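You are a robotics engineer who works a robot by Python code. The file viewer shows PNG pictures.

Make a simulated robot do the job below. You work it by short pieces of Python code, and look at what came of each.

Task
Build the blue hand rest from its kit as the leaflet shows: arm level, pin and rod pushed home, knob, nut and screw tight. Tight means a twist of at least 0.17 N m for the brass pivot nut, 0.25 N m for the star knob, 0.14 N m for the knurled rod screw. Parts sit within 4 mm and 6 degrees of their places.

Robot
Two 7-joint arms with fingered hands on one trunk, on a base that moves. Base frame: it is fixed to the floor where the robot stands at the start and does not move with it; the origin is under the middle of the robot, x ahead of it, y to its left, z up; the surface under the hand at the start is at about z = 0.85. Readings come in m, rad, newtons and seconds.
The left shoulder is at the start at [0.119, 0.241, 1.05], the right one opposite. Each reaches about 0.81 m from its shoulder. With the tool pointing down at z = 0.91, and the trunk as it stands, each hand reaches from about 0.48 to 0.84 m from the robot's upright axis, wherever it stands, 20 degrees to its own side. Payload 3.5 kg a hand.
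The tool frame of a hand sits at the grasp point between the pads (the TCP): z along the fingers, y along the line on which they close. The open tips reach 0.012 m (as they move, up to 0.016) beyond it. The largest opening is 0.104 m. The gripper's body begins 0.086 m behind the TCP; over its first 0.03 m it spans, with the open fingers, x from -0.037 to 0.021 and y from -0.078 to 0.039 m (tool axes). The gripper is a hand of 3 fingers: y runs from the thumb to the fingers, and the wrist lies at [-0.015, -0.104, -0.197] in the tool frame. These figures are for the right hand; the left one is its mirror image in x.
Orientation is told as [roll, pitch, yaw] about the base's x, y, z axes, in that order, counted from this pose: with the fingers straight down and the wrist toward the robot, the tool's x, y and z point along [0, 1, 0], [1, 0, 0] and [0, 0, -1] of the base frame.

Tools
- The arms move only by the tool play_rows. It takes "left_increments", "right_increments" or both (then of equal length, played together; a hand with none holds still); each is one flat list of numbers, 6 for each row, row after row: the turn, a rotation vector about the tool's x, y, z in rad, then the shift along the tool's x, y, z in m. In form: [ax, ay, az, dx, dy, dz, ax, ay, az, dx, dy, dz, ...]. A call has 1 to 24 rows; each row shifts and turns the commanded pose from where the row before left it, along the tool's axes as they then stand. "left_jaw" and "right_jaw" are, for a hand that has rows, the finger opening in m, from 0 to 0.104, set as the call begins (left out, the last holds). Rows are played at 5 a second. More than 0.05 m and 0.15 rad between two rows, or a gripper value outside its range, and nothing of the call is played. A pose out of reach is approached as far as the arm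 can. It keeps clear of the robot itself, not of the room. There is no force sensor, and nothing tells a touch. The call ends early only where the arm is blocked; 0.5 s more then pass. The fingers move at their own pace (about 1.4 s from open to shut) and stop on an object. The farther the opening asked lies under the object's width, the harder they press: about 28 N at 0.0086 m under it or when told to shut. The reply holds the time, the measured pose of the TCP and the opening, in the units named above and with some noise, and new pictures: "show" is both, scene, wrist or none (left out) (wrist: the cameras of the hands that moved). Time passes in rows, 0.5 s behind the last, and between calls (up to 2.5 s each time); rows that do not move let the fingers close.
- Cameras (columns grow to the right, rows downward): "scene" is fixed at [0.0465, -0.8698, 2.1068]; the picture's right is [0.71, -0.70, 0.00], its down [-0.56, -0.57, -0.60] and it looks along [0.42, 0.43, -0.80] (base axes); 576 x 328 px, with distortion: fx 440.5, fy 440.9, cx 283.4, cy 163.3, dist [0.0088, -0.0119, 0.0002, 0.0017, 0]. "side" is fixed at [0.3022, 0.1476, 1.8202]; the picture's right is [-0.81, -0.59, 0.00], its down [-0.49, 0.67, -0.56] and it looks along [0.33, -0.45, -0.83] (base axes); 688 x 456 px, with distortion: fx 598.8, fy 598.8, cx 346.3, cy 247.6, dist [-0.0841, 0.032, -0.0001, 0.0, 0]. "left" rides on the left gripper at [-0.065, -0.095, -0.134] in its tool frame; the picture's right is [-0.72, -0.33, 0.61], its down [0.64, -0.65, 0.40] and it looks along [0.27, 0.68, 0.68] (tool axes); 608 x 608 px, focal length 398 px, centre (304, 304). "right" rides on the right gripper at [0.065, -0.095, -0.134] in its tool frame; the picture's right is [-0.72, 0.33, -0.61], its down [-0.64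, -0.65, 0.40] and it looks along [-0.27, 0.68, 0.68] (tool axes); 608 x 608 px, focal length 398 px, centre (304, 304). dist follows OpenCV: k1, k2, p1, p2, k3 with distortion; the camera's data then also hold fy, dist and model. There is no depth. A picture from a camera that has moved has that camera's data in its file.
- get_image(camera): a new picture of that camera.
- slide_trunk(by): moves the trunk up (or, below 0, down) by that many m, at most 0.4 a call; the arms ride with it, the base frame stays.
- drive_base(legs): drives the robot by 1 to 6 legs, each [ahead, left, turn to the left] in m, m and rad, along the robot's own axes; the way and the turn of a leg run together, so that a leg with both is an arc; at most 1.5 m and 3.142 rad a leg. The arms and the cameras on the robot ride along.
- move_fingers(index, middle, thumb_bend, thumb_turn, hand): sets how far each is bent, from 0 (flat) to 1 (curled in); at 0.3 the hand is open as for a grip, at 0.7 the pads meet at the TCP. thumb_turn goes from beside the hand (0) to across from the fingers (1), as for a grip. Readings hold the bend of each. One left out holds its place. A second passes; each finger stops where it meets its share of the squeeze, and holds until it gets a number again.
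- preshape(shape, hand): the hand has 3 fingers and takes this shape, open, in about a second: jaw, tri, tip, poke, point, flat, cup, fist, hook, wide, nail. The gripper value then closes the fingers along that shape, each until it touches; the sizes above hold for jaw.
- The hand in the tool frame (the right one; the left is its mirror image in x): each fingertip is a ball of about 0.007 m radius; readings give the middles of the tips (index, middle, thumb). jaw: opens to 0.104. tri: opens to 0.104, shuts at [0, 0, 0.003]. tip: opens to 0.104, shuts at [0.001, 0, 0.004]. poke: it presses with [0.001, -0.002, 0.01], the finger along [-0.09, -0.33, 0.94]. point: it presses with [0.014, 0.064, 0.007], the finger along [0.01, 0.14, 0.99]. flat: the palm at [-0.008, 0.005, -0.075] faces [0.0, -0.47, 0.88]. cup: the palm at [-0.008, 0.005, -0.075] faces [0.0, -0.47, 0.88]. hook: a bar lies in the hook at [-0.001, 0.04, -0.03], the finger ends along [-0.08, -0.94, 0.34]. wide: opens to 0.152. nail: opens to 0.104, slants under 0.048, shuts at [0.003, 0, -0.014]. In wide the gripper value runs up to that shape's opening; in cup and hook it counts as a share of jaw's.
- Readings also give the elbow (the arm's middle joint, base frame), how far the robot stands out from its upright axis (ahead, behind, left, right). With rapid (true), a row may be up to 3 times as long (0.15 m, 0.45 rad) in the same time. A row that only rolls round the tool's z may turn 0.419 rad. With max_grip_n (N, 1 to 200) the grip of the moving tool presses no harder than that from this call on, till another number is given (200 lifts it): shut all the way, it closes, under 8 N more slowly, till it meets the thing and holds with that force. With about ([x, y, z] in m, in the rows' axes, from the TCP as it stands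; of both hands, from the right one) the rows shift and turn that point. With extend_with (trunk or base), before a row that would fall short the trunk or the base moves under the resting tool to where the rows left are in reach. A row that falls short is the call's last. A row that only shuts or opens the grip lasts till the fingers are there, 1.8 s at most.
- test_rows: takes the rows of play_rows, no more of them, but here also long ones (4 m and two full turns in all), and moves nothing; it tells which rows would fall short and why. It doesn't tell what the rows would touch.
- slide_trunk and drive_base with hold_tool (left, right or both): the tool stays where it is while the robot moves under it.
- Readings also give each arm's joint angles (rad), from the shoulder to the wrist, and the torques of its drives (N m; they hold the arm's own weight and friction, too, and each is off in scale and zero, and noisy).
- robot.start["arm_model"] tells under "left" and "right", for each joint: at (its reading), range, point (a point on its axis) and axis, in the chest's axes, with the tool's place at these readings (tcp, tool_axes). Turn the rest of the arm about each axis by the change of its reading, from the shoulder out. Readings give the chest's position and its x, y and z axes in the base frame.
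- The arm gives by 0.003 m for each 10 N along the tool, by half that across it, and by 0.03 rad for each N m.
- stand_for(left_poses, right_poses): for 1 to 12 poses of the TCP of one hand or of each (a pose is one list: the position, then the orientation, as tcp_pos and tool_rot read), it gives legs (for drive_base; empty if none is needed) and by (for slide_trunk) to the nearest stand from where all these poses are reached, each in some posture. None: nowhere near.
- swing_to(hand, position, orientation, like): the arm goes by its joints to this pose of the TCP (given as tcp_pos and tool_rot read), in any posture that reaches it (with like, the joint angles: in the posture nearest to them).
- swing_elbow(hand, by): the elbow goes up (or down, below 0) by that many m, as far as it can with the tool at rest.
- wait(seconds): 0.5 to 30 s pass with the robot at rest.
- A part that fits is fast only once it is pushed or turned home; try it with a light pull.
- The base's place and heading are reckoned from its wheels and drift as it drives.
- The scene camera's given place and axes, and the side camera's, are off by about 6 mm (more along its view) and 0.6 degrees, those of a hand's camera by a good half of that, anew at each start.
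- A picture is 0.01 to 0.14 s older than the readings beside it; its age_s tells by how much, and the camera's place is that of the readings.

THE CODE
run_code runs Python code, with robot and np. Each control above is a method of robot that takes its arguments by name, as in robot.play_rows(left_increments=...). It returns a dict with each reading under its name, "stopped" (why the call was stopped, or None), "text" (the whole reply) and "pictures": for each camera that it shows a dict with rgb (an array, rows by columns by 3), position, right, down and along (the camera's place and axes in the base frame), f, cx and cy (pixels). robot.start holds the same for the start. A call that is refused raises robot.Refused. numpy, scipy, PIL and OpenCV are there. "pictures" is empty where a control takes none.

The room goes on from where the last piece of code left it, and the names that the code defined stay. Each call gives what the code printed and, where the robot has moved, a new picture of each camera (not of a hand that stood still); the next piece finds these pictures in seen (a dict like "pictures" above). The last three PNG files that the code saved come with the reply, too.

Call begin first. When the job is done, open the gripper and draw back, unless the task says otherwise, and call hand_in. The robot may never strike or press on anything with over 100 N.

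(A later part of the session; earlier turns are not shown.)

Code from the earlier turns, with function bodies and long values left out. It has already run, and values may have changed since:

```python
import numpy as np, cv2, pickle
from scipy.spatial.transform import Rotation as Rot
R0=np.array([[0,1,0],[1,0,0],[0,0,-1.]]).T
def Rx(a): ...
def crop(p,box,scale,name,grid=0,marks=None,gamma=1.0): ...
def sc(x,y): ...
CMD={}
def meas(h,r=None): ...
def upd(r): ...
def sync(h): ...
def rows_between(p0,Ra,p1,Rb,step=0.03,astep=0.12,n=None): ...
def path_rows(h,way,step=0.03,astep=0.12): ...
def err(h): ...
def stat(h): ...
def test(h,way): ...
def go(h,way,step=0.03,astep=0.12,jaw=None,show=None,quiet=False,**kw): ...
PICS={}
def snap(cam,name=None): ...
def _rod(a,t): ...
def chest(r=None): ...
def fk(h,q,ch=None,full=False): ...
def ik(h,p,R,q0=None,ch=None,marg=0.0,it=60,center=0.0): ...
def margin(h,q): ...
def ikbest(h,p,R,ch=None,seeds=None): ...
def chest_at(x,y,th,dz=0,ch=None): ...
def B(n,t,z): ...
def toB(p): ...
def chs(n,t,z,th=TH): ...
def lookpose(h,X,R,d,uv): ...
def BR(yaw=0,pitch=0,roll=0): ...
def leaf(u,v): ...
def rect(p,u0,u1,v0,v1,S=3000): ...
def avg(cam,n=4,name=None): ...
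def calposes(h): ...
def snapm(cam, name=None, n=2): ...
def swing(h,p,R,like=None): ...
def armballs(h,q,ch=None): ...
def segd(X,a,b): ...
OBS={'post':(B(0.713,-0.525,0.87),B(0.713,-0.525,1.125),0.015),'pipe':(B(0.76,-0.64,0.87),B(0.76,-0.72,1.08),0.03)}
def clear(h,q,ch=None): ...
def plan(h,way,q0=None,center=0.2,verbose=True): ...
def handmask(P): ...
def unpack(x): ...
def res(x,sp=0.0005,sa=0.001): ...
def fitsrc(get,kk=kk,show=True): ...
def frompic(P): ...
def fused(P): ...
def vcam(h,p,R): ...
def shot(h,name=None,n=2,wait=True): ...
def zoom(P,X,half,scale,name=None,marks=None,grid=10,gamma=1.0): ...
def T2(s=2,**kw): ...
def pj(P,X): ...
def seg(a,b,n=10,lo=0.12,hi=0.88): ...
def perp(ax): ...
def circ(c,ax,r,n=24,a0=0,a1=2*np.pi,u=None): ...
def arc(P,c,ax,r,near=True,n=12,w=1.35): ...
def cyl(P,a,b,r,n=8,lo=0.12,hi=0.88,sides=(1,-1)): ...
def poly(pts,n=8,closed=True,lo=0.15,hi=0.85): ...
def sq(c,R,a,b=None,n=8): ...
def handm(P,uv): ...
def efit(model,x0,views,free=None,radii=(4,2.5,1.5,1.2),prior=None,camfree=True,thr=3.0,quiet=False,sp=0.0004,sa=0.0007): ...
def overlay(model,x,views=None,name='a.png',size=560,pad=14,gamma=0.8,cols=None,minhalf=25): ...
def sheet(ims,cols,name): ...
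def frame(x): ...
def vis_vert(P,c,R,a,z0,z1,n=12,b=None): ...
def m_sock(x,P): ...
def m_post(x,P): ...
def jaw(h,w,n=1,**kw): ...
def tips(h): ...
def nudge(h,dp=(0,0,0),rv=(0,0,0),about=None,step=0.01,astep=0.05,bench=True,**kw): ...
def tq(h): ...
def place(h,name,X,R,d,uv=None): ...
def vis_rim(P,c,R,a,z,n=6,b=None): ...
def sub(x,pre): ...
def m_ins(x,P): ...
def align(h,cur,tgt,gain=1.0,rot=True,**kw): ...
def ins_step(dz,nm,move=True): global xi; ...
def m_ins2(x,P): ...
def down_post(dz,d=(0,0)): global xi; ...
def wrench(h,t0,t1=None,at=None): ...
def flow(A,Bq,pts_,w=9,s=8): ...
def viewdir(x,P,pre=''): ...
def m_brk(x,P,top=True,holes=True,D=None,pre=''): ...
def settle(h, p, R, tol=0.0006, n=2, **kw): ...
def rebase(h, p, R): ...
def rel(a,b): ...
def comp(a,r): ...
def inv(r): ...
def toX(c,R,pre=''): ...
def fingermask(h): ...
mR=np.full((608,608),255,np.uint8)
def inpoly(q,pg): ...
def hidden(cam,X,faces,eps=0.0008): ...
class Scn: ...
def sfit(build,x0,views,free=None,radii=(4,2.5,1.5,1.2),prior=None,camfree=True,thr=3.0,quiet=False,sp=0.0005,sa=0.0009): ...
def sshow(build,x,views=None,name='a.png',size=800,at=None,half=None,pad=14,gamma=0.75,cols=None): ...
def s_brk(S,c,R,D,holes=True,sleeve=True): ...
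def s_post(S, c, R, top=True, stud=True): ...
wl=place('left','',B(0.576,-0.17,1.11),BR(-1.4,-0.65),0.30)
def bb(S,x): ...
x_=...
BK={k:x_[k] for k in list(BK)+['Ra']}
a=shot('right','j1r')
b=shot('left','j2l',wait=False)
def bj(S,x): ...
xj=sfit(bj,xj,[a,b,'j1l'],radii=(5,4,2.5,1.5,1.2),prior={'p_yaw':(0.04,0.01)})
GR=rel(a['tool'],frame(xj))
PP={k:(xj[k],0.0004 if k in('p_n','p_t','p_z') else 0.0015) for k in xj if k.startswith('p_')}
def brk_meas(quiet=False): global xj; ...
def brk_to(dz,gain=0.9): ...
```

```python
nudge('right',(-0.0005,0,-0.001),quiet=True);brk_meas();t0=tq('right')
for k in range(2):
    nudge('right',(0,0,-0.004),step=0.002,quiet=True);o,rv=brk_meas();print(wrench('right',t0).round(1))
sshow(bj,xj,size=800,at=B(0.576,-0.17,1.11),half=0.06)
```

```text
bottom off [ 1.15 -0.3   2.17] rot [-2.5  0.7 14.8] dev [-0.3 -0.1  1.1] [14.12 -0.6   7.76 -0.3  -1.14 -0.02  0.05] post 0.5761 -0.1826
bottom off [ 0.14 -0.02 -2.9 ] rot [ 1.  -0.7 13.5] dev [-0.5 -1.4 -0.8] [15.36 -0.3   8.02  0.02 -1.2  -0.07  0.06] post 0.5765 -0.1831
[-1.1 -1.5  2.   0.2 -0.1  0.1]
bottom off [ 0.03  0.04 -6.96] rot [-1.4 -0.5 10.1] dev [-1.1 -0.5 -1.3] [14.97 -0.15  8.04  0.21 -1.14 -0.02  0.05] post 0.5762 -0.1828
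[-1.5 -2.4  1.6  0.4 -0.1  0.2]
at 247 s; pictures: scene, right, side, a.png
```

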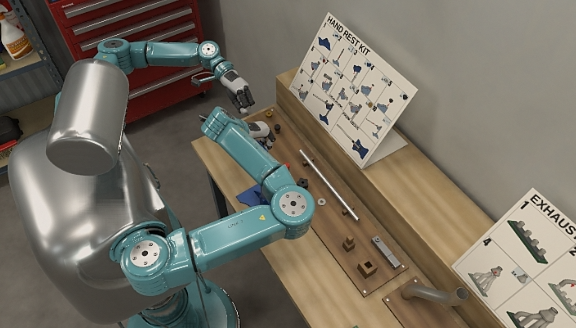

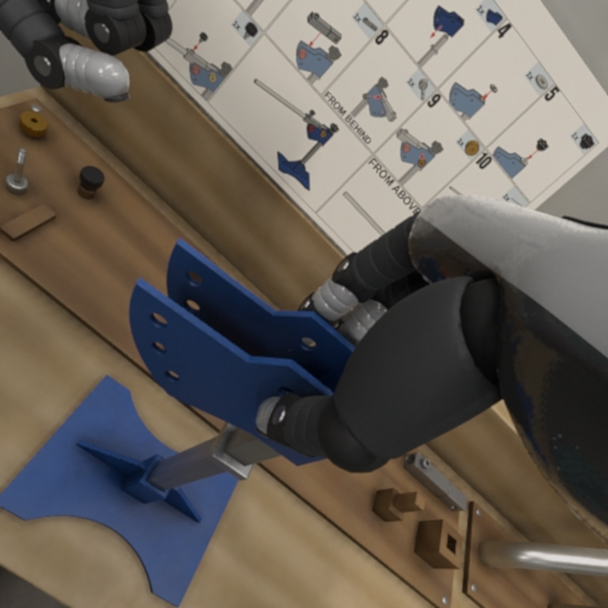

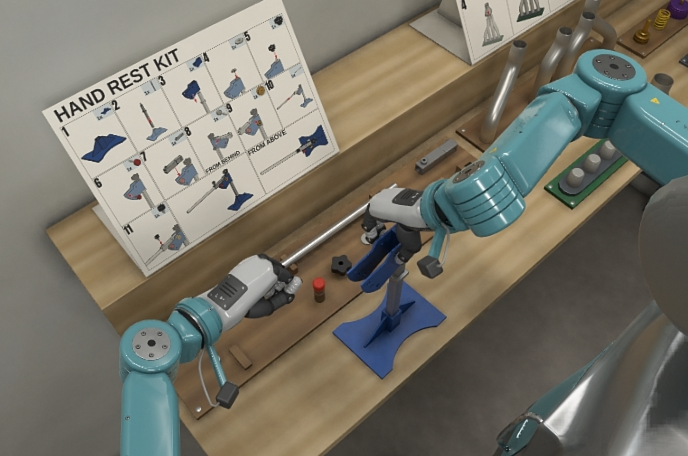

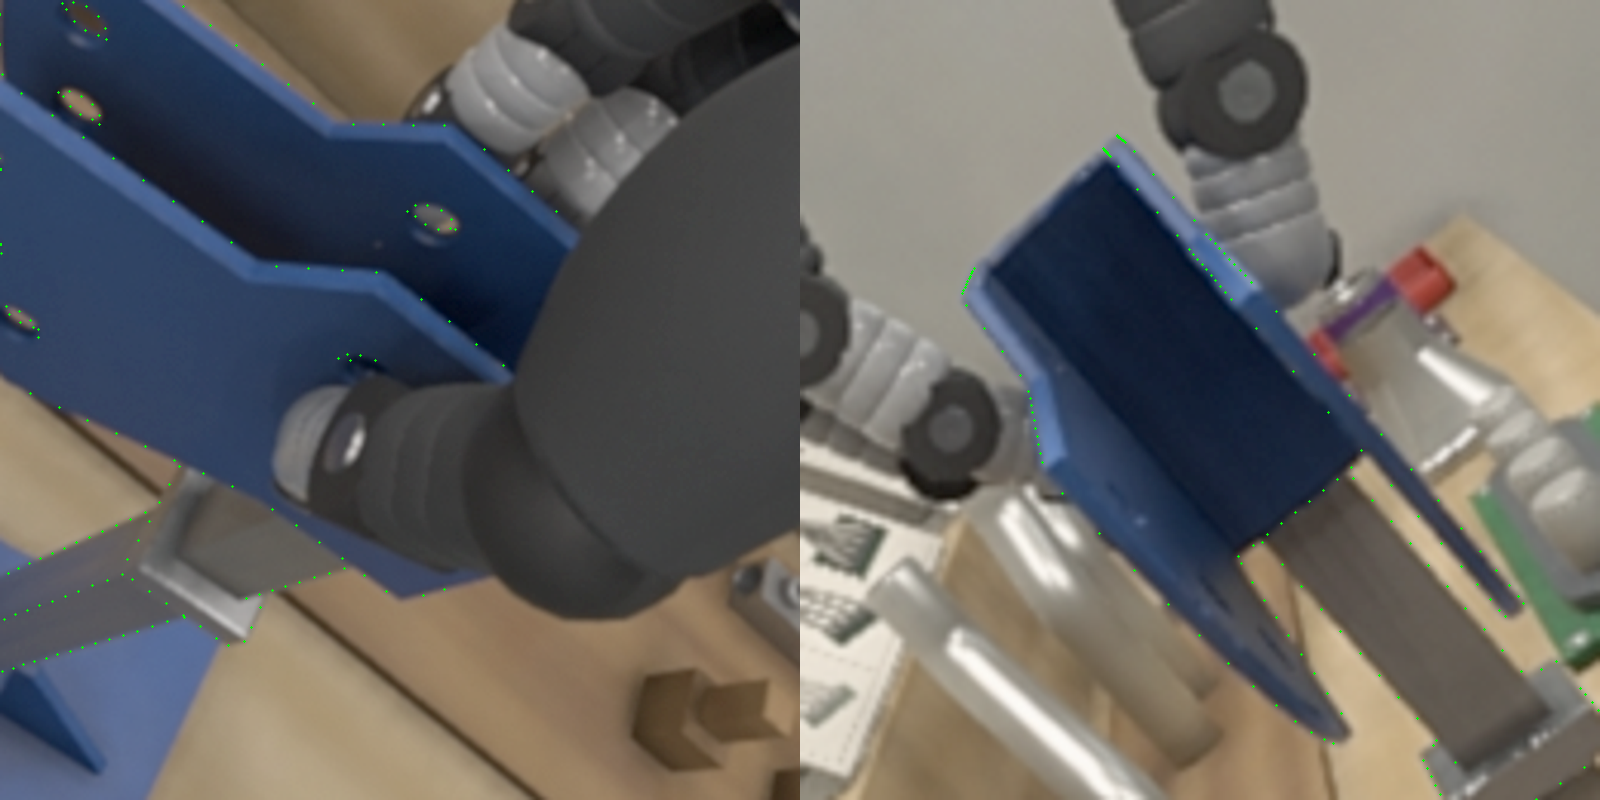

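```python
for dz in(0.012,0.012,0.012,0.011,0.005,0.003,0.002):
    nudge('right',(0.0002,0,-dz),step=0.003,quiet=True);o,rv=brk_meas();F=wrench('right',t0);print(F.round(1))
    if (PICS['j3r']['tool'][0]-CMD['right'][0])[2]>0.003 or F[2]<-8: break
sshow(bj,xj,size=800,at=B(0.576,-0.17,1.07),half=0.07)
```

```text
bottom off [ -0.03   0.13 -18.87] rot [ 1.8 -1.2 13.2] dev [-1.8 -1.2 -0.7] [14.84 -0.65  8.29 -0.18 -1.09 -0.03  0.06] post 0.576 -0.1831
[-0.5 -0.2  2.2 -0.   0.2 -0. ]
bottom off [  0.15  -0.17 -31.36] rot [ 5.9 -0.8 13.2] dev [-0.6 -1.  -1.5] [14.56 -0.63  8.06  0.09 -1.13 -0.12  0.06] post 0.5764 -0.183
[-1.4 -0.9  1.4  0.1 -0.1 -0. ]
bottom off [  0.25  -0.06 -42.93] rot [ 7.5  2.7 15.7] dev [-1.4 -0.8  0.2] [14.94 -0.72  8.11  0.39 -1.21 -0.04  0.06] post 0.5763 -0.1828
[-2.1 -1.2  1.9  0.2 -0.3  0. ]
bottom off [  0.05  -0.08 -54.28] rot [ 5.6  1.8 11.1] dev [-1.2 -1.3 -1.1] [14.82 -0.73  8.07  0.6  -1.15 -0.11  0.06] post 0.5765 -0.1829
[-2.9 -1.7  2.   0.2 -0.4  0. ]
bottom off [  0.17   0.06 -58.13] rot [11.9  2.4 13.6] dev [-2.1 -1.6  0.2] [13.98 -0.21  7.61  0.3  -0.82 -0.2   0.08] post 0.5762 -0.183
[-2.4 -2.6  0.6  0.3 -0.1  0.1]
bottom off [  0.1    0.39 -57.97] rot [ 5.1  2.3 11.1] dev [-2.2 -0.9  3. ] [11.26  0.01  4.64 -0.3  -0.19 -0.35  0.02] post 0.5763 -0.1828
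[-1.7 -1.7 -7.9  0.1 -0.3 -0.1]
bottom off [  0.16   0.42 -57.95] rot [3.4 1.9 8.9] dev [-1.5  0.2  4.7] [10.82  0.48  4.02 -0.32 -0.11 -0.43 -0.07] post 0.5766 -0.1824
[-1.6 -3.1 -9.4  0.3 -0.4  0.1]
at 257 s; pictures: scene, right, side, a.png
```

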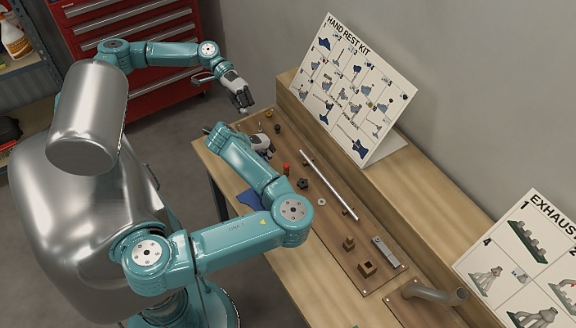

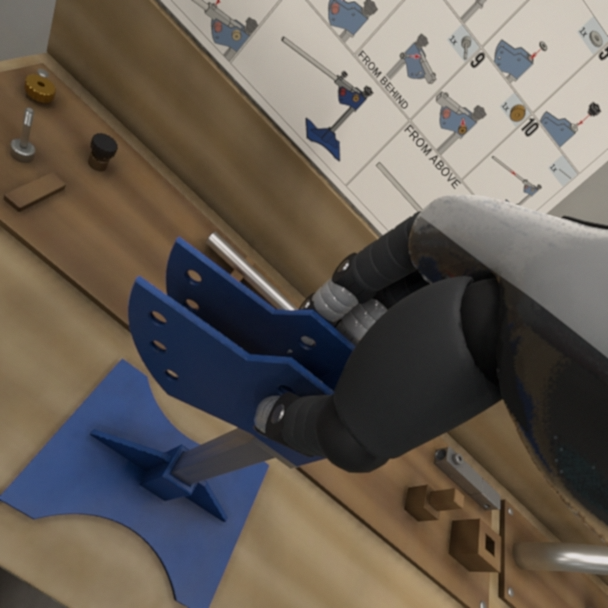

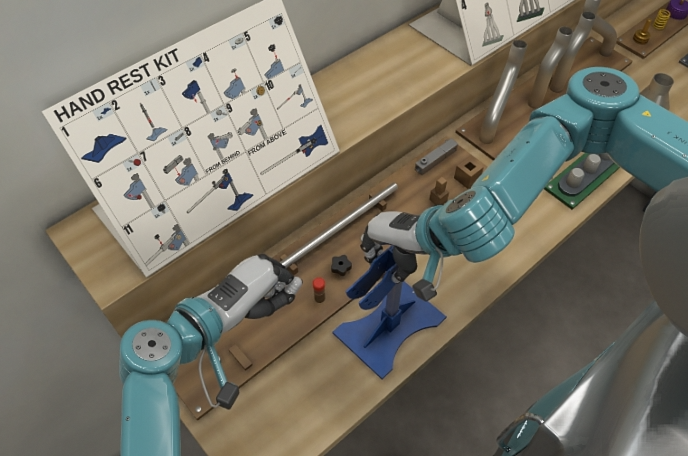

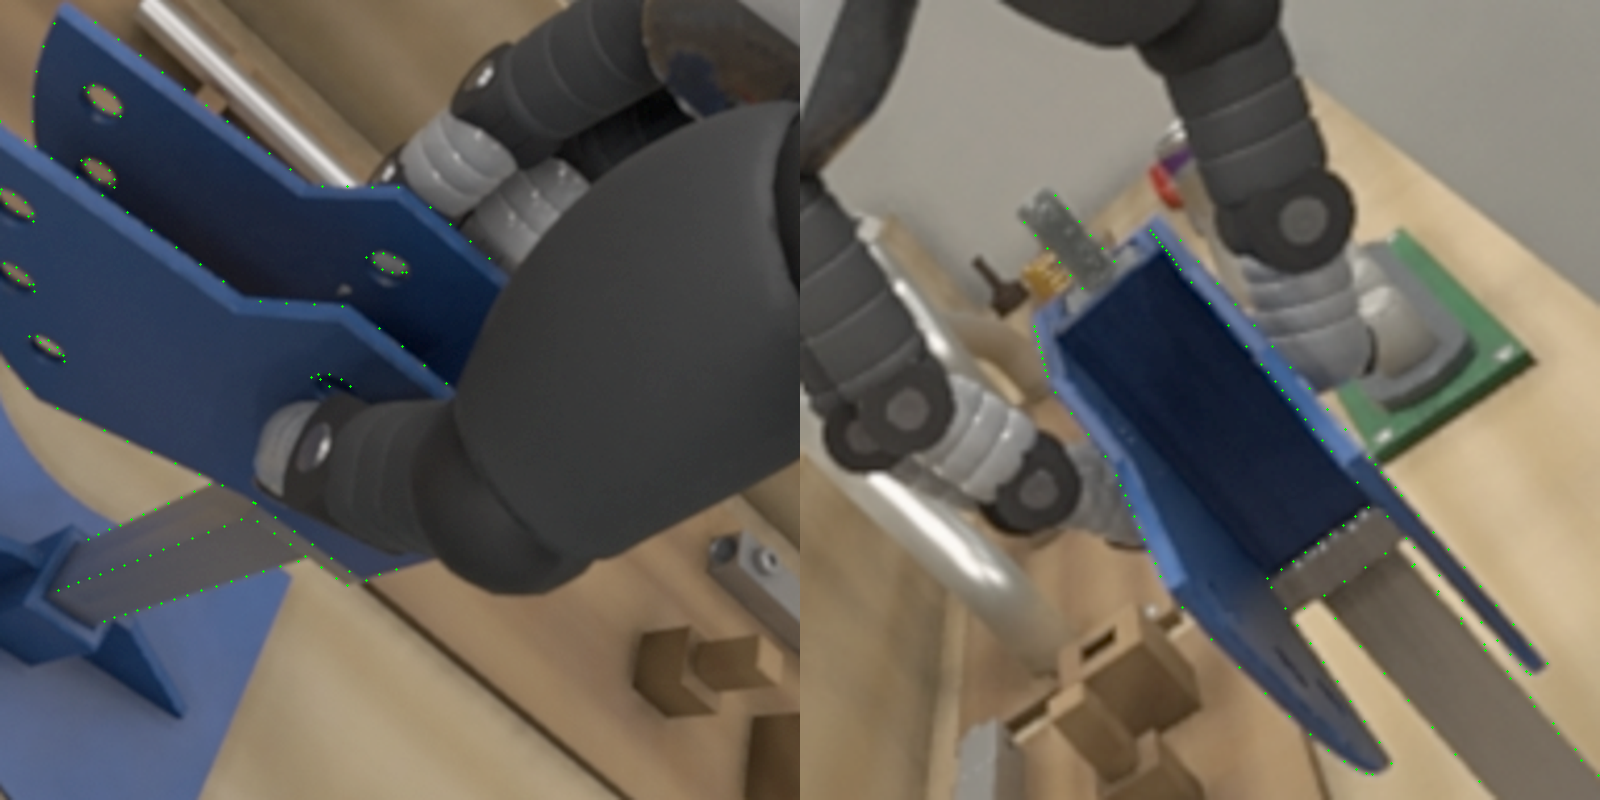

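```python
nudge('right',(0,0,0.004),step=0.002,quiet=True)
jaw('right',0.06,5)
nudge('right',(0,0,0.07),step=0.015)
a=shot('right','j4r');b=shot('left','j4l',wait=False);a['mask']=fingermask('right')
xj=sfit(bj,xj,[a,b],radii=(3,1.8,1.2),prior={k:(v[0],v[1]*3) for k,v in PP.items()})
sshow(bj,xj,size=700,at=B(0.576,-0.16,1.07),half=0.08)
def s_wash(S,c,R,x):
    ax=R[:,2];S.cyl(c-ax*x['h'],c,x['r'],0,24);S.hole(c,ax,x['ri'],x['h'],16,both=False)
bw=lambda S,x:s_wash(S,*frame(x),x)
xw=sfit(bw,dict(n=0.7349,t=-0.2768,z=0.8665,h=0.0035,r=0.013,ri=0.004),['b1','b3','k3','i1l','j2l','k4'],radii=(2.5,1.5,1.2))
sshow(bw,xw,size=400,name='b.png')
```

```text
right t 261.8 p [ 0.528  -0.2766  1.1412] rpy [ 0.026 -0.015 -0.154] w 0.0587 err mm [-3.2 -0.9 -0.3] mrad [-1.  1.  4.] q [1.623, 0.25, -1.426, 2.005, 0.951, -1.735, 1.604]
fit n=0.5759(0.4) t=-0.1818(0.4) z=1.0968(0.4) rx=-0.0013(2.4) ry=0.0011(1.1) yaw=0.0536(1.1) p_n=0.5758(0.4) p_t=-0.1822(0.5) p_z=1.0951(0.4) p_yaw=0.0531(4.9) p_rx=-0.0004(2.5) p_ry=-0.0013(1.1) | used [174, 185] of [212, 189] rms 0.23
fit n=0.7365(0.4) t=-0.2774(0.3) z=0.8654(0.4) h=0.0021(0.2) r=0.0130(0.1) ri=0.0048(0.1) | used [31, 32, 32, 28, 32, 8] of [31, 32, 32, 32, 32, 31] rms 0.17
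at 262 s; pictures: scene, right, side, a.png, b.png
```

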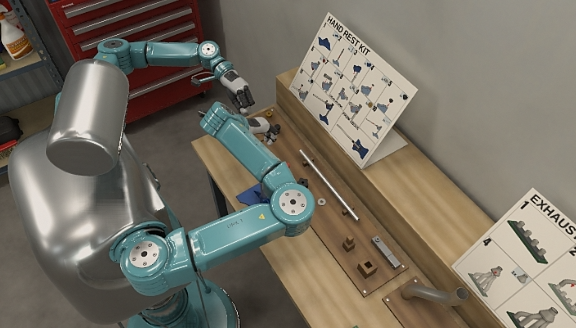

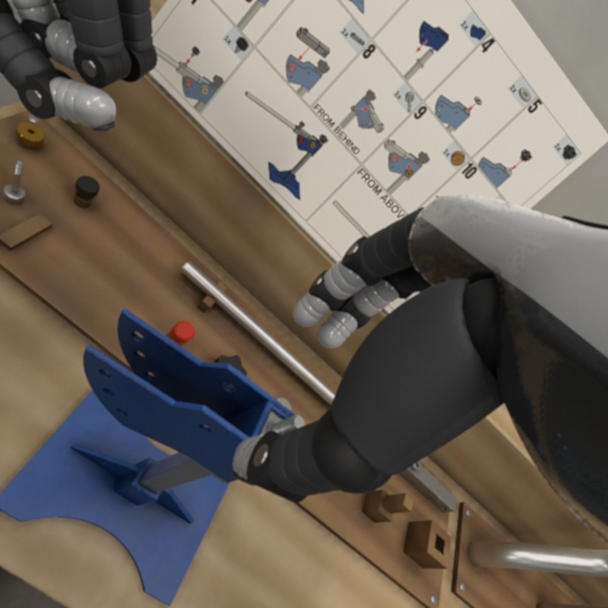

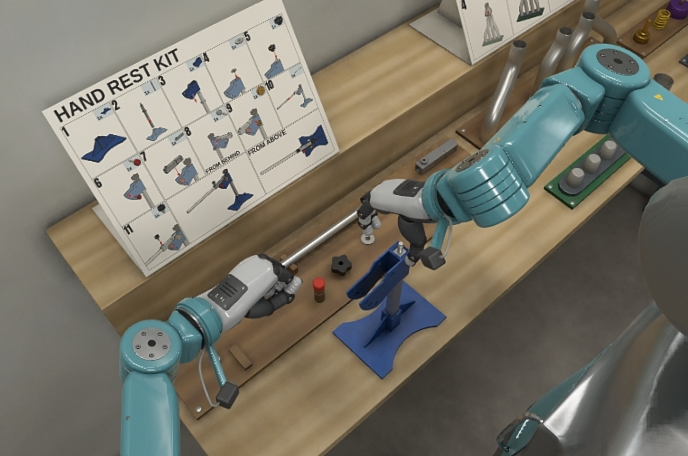

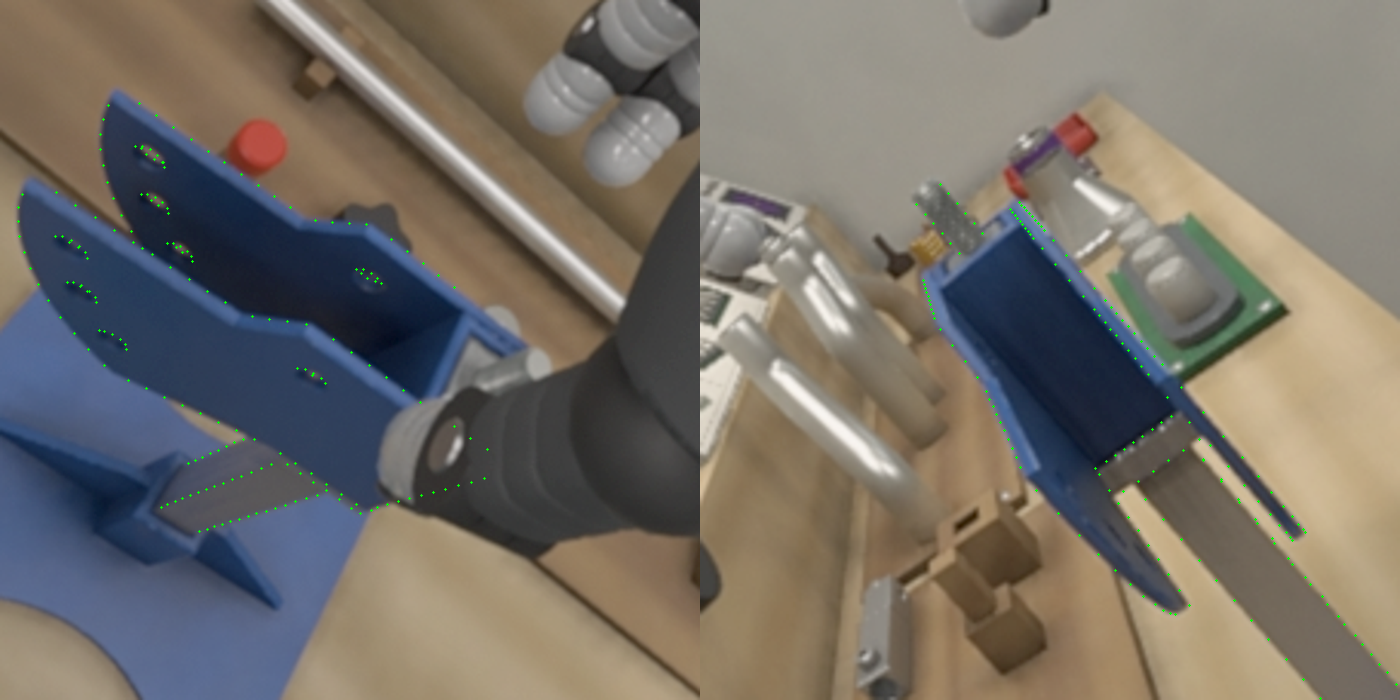

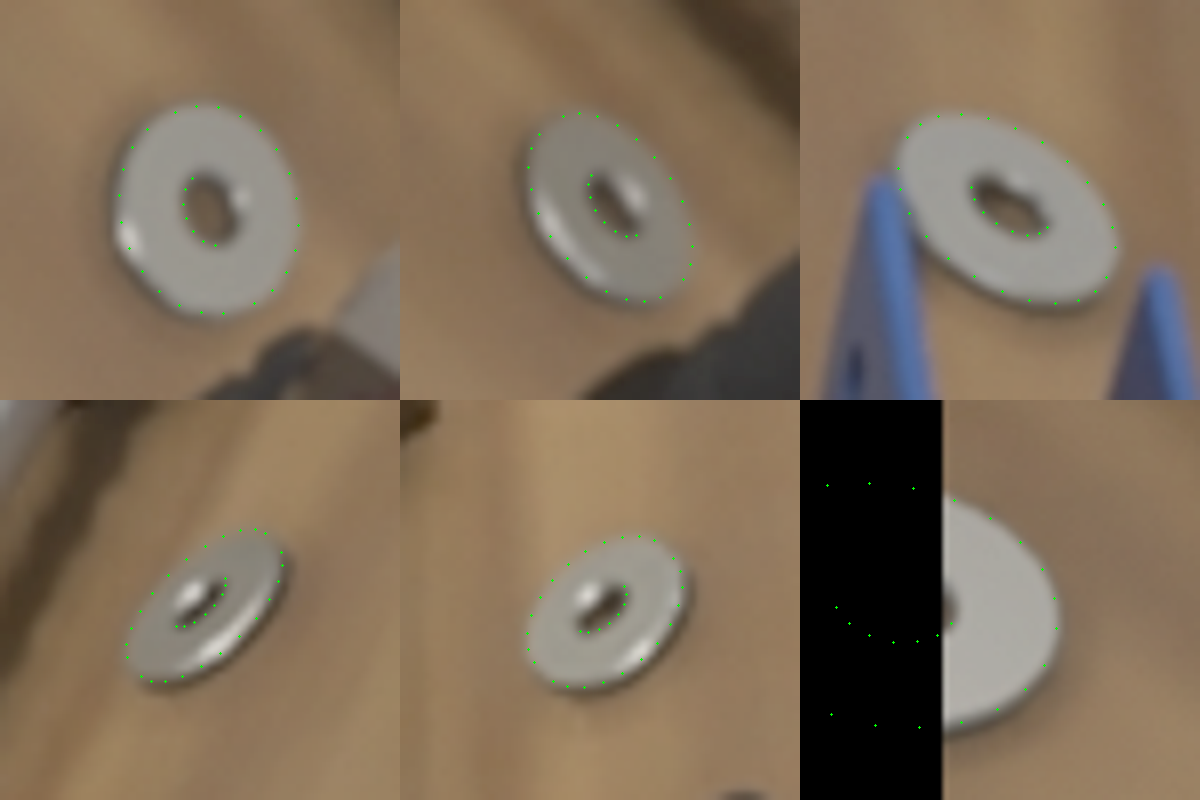

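```python
OBS['brk']=(B(0.576,-0.18,1.065),B(0.572,-0.10,1.06),0.035)
Rw=BR(1.13);pw=B(0.7365,-0.2774,0.8623)-Rw@[0.0018,-0.0004,0]
way=[(B(0.60,-0.25,1.19),BR(0.3)),(B(0.72,-0.30,1.10),Rw),(pw+[0,0,0.03],Rw)]
plan('right',way)
go('right',way[:2],step=0.03)
upd(robot.preshape(shape='nail',hand='right'));jaw('right',0.036,6);tips('right')
go('right',way[2:],step=0.025)
a=shot('right','w1');tips('right');print(toB(a['tool'][0]-a['cmd'][0]))
sshow(bw,xw,[a],size=800,at=pw+[0,0,0.02],half=0.06)
```

```text
plan [ 0.6  -0.25  1.19] clear 0.075 palm-post margin 0.44 err 0.0000 [ 1.9   0.63 -1.55  2.08  1.24 -1.37  1.2 ]
 plan [ 0.72 -0.3   1.1 ] clear 0.119 palm-post margin 0.52 err 0.0000 [ 1.42  0.56 -1.19  1.31  1.6  -1.19 -0.48]
 plan [ 0.738 -0.278  0.892] clear 0.051 palm-leaf margin 0.67 err 0.0000 [ 1.05  0.27 -1.01  0.81  1.41 -0.97 -0.89]
right t 264.9 p [ 0.6379 -0.4446  1.0986] rpy [ 0.003 -0.002  0.921] w 0.0587 err mm [-2.4  0.8 -1.4] mrad [3. 1. 4.] q [1.449, 0.579, -1.248, 1.314, 1.649, -1.155, -0.476]
nail w 0.0362 [[0.0019, 0.0249, -0.0143], [-0.009, -0.0037, -0.0468], [0.0013, -0.0254, -0.0152]] [0.67, 0.93, 0.47, 1.0]
right t 270.9 p [ 0.6614 -0.4258  0.8902] rpy [ 0.004 -0.003  0.916] w 0.0362 err mm [-1.5  1.8 -2.1] mrad [ 5.  1. -1.] q [1.121, 0.298, -1.243, 0.798, 1.614, -0.871, -0.897]
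nail w 0.0362 [[0.0019, 0.0249, -0.0143], [-0.009, -0.0037, -0.0468], [0.0013, -0.0254, -0.0152]] [0.67, 0.93, 0.47, 1.0]
[-0.0011  0.0001 -0.0016]
at 271 s; pictures: scene, right, side, a.png
```

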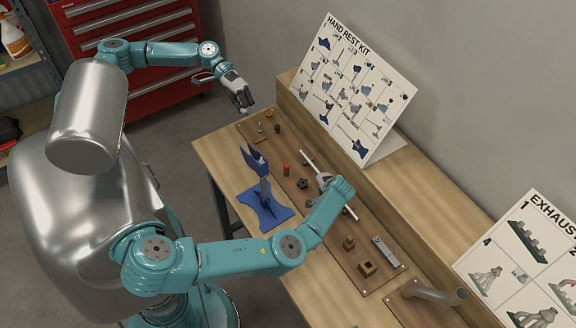

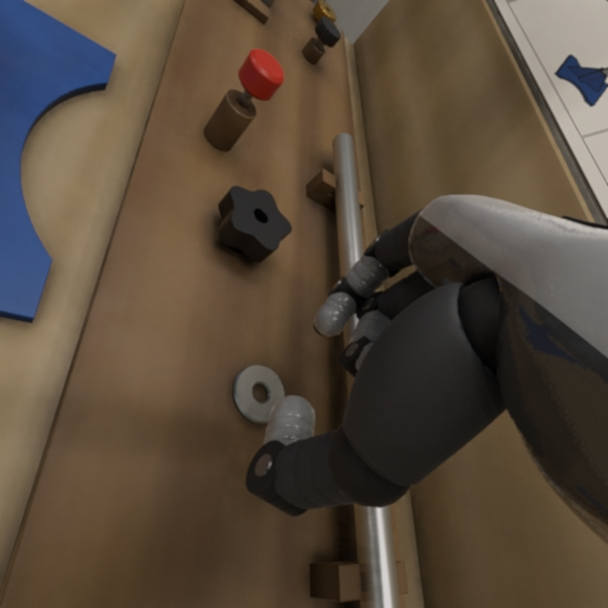

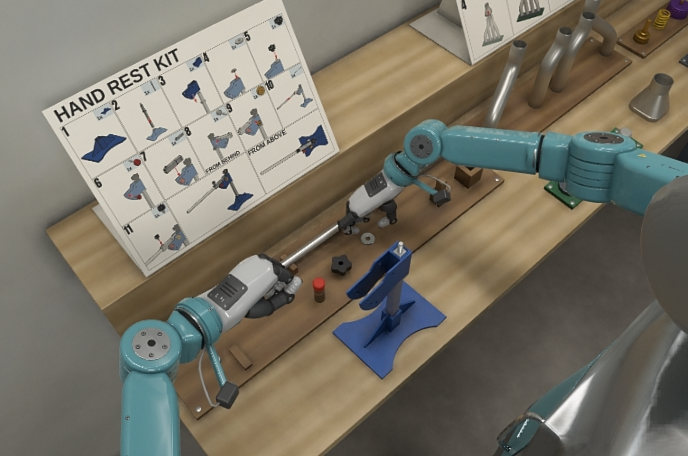

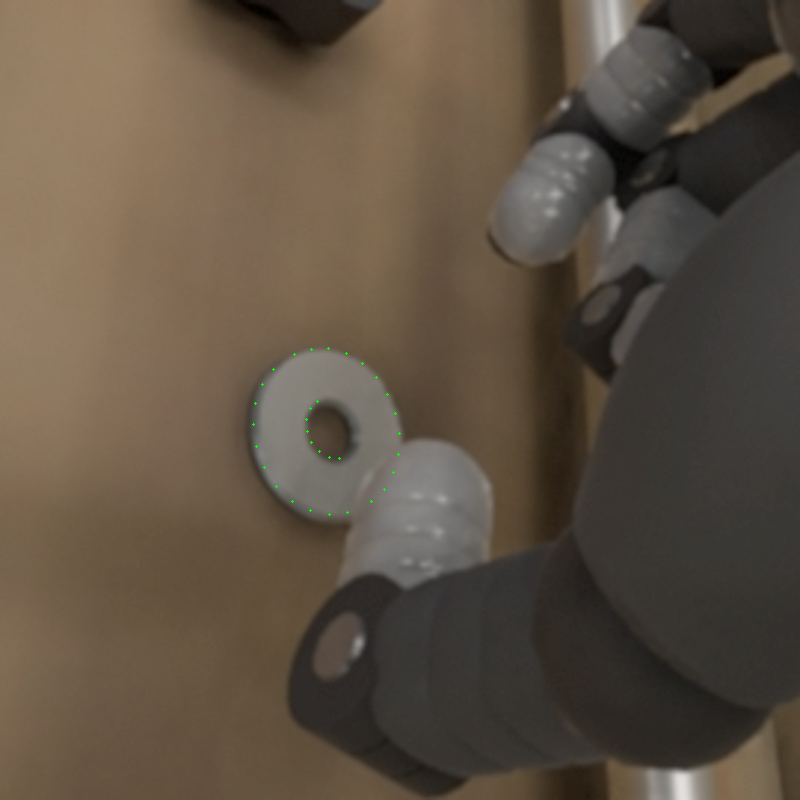

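```python
nudge('right',(0.001,0,-0.022),step=0.008);nudge('right',(0,0,-0.004),step=0.002,quiet=True);t0=tq('right')
for k in range(7):
    nudge('right',(0,0,-0.0015),quiet=True);a=shot('right','w2',n=1);F=wrench('right',t0)
    print('z over board %.1f'%((a['tool'][0][2]-0.8623)*1000),'dev',(toB(a['tool'][0]-a['cmd'][0])*1000).round(1),F[:3].round(1),end=' ');tips('right')
    if F[2]<-2.5: break
sshow(bw,xw,[a],size=800,at=pw+[0,0,0.01],half=0.05)
```

```text
right t 272.5 p [ 0.6604 -0.4286  0.8672] rpy [-0.001 -0.001  0.916] w 0.0362 err mm [-3.5 -0.8 -3.1] mrad [ 0. -1. -1.] q [1.093, 0.248, -1.216, 0.686, 1.632, -0.855, -0.993]
z over board 1.0 dev [-1.9  0.  -1.5] [-1.2 -0.2  2.4] nail w 0.0362 [[0.0019, 0.0249, -0.0143], [-0.009, -0.0037, -0.0468], [0.0013, -0.0254, -0.0152]] [0.67, 0.93, 0.47, 1.0]
z over board -0.6 dev [-1.2 -0.7 -1.6] [-1.1 -0.5  2.4] nail w 0.0362 [[0.0019, 0.0249, -0.0143], [-0.009, -0.0037, -0.0468], [0.0013, -0.0254, -0.0152]] [0.67, 0.93, 0.47, 1.0]
z over board -2.0 dev [-1.3 -1.  -1.5] [-0.  -0.6  2.2] nail w 0.0362 [[0.0019, 0.0249, -0.0143], [-0.009, -0.0037, -0.0468], [0.0013, -0.0254, -0.0152]] [0.67, 0.93, 0.47, 1.0]
z over board -2.6 dev [-1.5 -1.  -0.6] [-0.5 -0.1  1.8] nail w 0.0362 [[0.0019, 0.0249, -0.0143], [-0.009, -0.0037, -0.0468], [0.0013, -0.0254, -0.0152]] [0.67, 0.93, 0.47, 1.0]
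z over board -4.4 dev [-1.3 -0.7 -0.9] [-1.9 -1.3  2. ] nail w 0.0362 [[0.0019, 0.0249, -0.0143], [-0.009, -0.0037, -0.0468], [0.0013, -0.0254, -0.0152]] [0.67, 0.93, 0.47, 1.0]
z over board -5.2 dev [-0.1  1.2 -0.2] [-1.3 -1.3  1.7] nail w 0.0362 [[0.0019, 0.0249, -0.0143], [-0.009, -0.0037, -0.0468], [0.0013, -0.0254, -0.0152]] [0.67, 0.93, 0.47, 1.0]
z over board -6.3 dev [ 0.2 -0.5  0.2] [ 0.7 -0.4  0.2] nail w 0.0362 [[0.0019, 0.0249, -0.0143], [-0.009, -0.0037, -0.0468], [0.0013, -0.0254, -0.0152]] [0.67, 0.93, 0.47, 1.0]
at 281 s; pictures: scene, right, side, a.png
```

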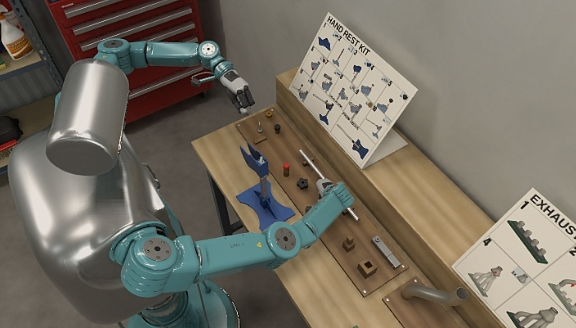

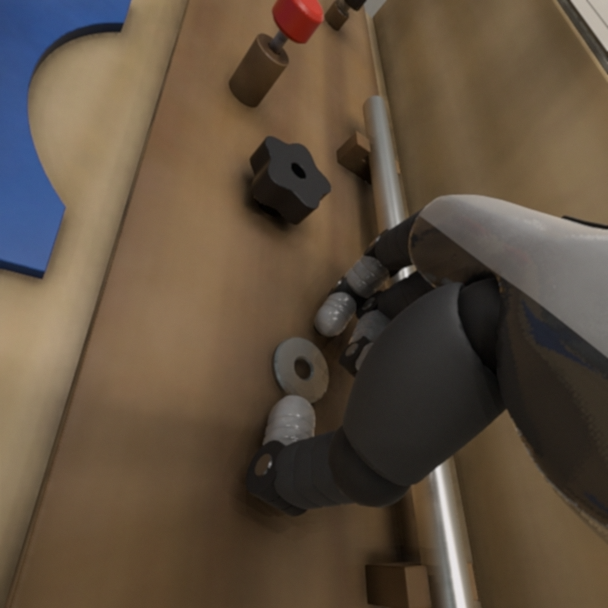

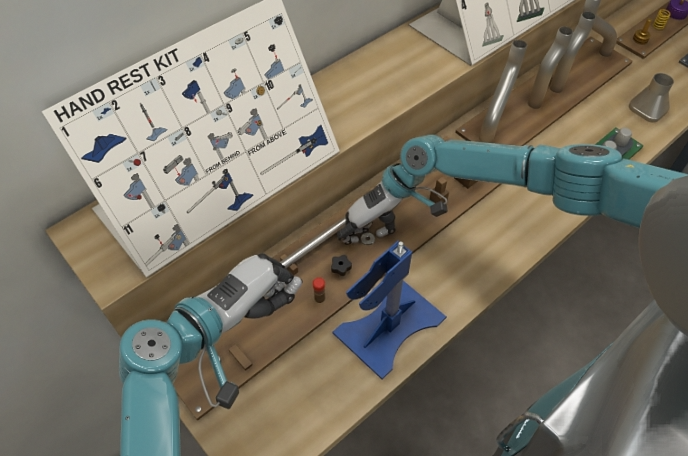

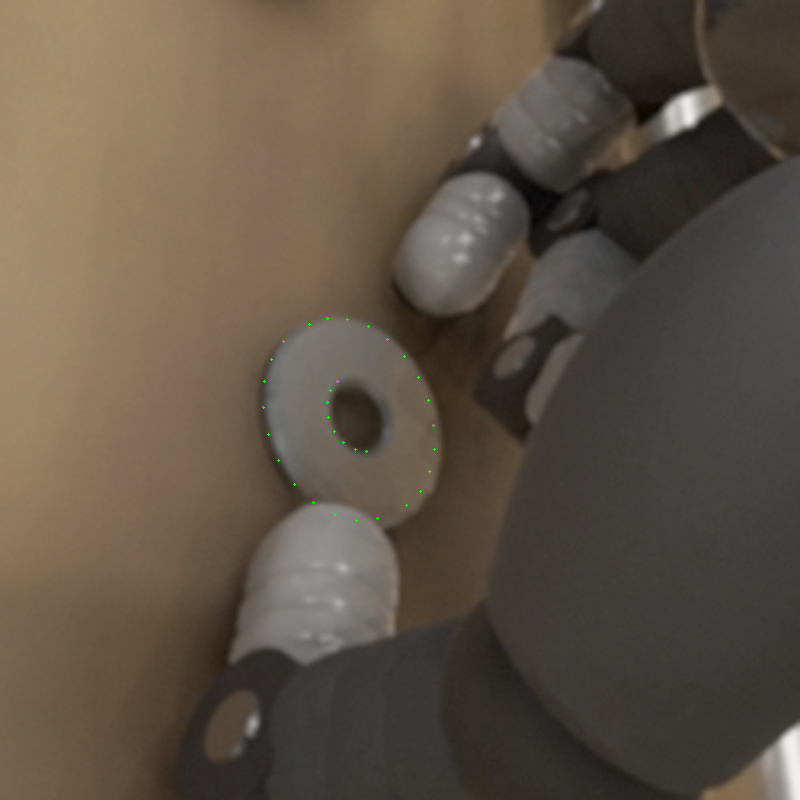

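```python
mN=np.full((608,608),255,np.uint8);cv2.fillPoly(mN,[np.array([[262,440],[272,396],[300,392],[318,410],[318,440]],np.int32)],0);a['mask']=mN
x2=sfit(bw,xw,[a],['n','t'],camfree=False,radii=(3,2,1.2))
wt=rel(a['tool'],frame(x2))[0];print('washer in tool',wt)
d=a['tool'][1]@np.array([wt[0]-0.0018,0,0]);print(toB(d))
nudge('right',toB(d)*0.8+[0,0,-0.0012]);print(wrench('right',t0).round(1));tips('right')
a=shot('right','w3')
jaw('right',0.0,6,max_grip_n=5);tips('right');b=shot('right','w4')
nudge('right',(0,0,0.024),step=0.008);tips('right');c=shot('right','w5')
sheet([crop(P,(220,270,400,450),3.4,None,gamma=0.6) for P in(a,b,c)],3,'a.png')
```

```text
fit n=0.7371(0.1) t=-0.2773(0.1) | used [25] of [32] rms 0.28
washer in tool [ 0.0026 -0.0001 -0.0094]
[-0.0007  0.0003 -0.    ]
right t 281.0 p [ 0.6621 -0.4263  0.8545] rpy [0.    0.    0.916] w 0.0362 err mm [-1.3  1.1 -0.1] mrad [ 0.  0. -1.] q [1.1, 0.213, -1.255, 0.602, 1.702, -0.833, -1.061]
[-4.5 -1.   3.1 -0.3 -0.6 -0.6]
nail w 0.0362 [[0.0019, 0.0249, -0.0143], [-0.009, -0.0037, -0.0468], [0.0013, -0.0254, -0.0152]] [0.67, 0.93, 0.47, 1.0]
nail w 0.0214 [[0.0031, 0.0182, -0.0127], [-0.0085, -0.0028, -0.0577], [0.0027, -0.0194, -0.014]] [0.72, 0.99, 0.5, 1.0]
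right t 285.2 p [ 0.6618 -0.4269  0.8777] rpy [0.    0.    0.916] w 0.0214 err mm [-1.6  0.5 -0.9] mrad [ 0.  0. -1.] q [1.122, 0.281, -1.276, 0.75, 1.658, -0.846, -0.937]
nail w 0.0214 [[0.0031, 0.0182, -0.0127], [-0.0085, -0.0028, -0.0577], [0.0027, -0.0194, -0.014]] [0.72, 0.99, 0.5, 1.0]
at 286 s; pictures: scene, right, side, a.png
```

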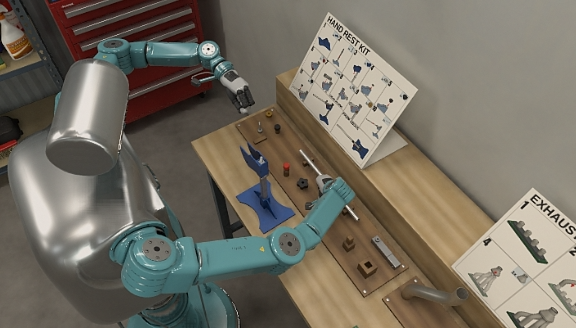

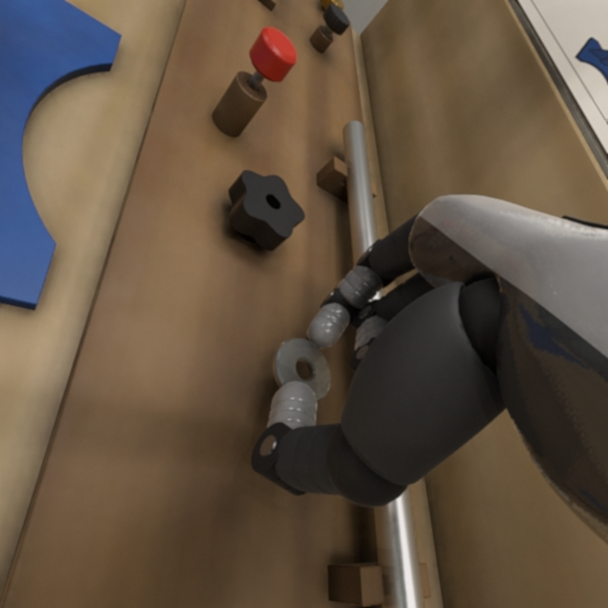

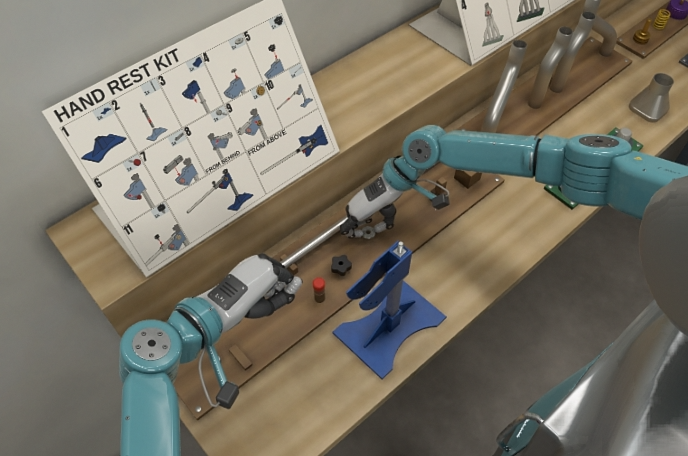

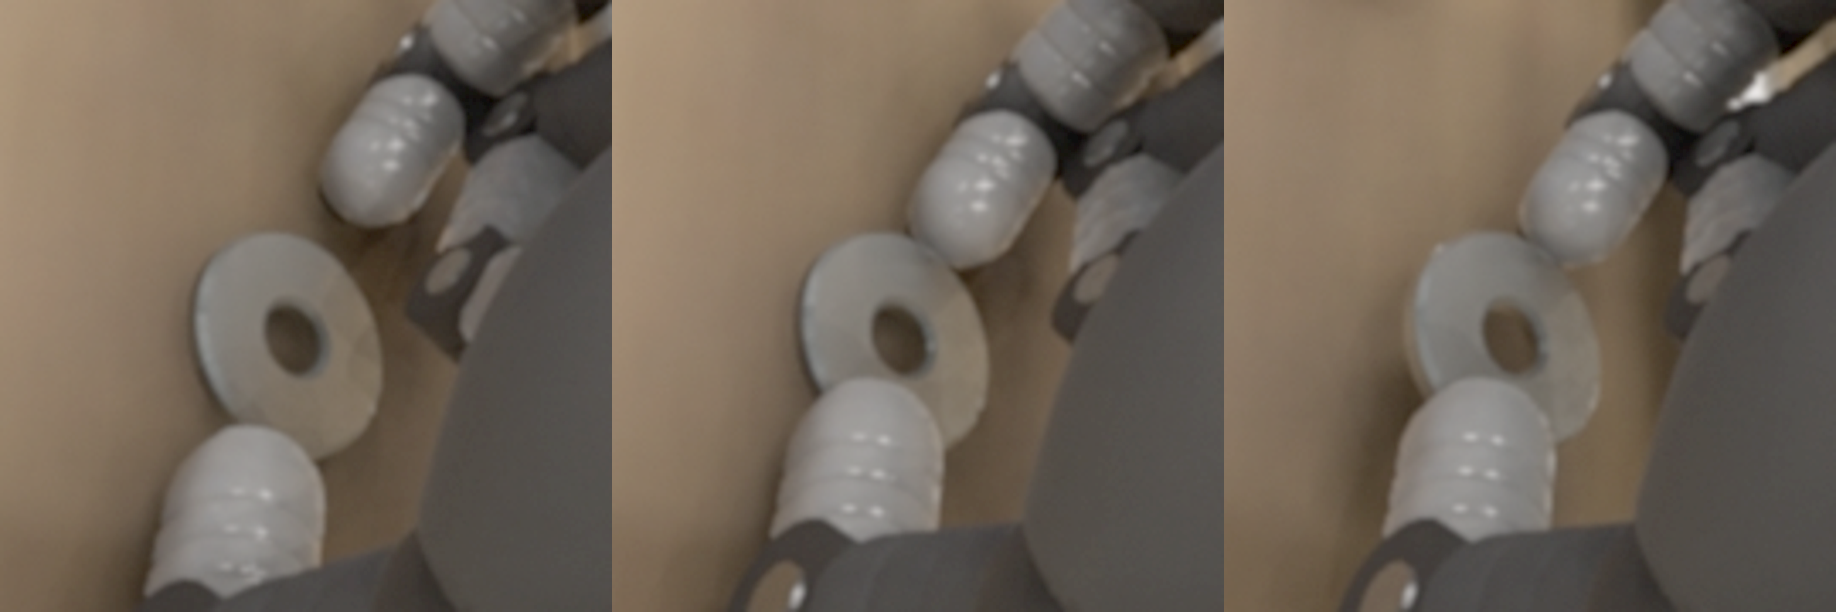

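```python
ctop=frame(sub(xj,'p_'))[0];STUD=ctop+[0,0,0.0215]
WT=np.array([0.002,0,-0.0105])
Rw2=BR(0.1);pt=STUD+[0,0,0.018]-Rw2@WT
way=[(CMD['right'][0]+[0,0,0.03],None),(B(0.72,-0.30,1.15),Rw),(B(0.62,-0.22,1.16),BR(0.4)),(pt+[0,0,0.015],Rw2),(pt,Rw2)]
go('right',way,step=0.018,astep=0.07)
a=shot('right','w6r');b=shot('left','w6l',wait=False);tips('right')
sheet([zoom(P,STUD+[0,0,0.01],hf,450/hf,grid=0,gamma=0.7) for P,hf in((a,90),(b,50))],2,'a.png')
```

```text
right t 293.2 p [ 0.5232 -0.3029  1.1223] rpy [ 0.003  0.001 -0.11 ] w 0.0208 err mm [-0.8 -1.1 -1.8] mrad [3. 1. 3.] q [1.627, 0.346, -1.484, 2.068, 0.955, -1.662, 1.564]
nail w 0.0208 [[0.003, 0.0168, -0.0124], [-0.0085, -0.0028, -0.0577], [0.0021, -0.0198, -0.0139]] [0.72, 0.99, 0.5, 1.0]
at 294 s; pictures: scene, right, side, a.png
```

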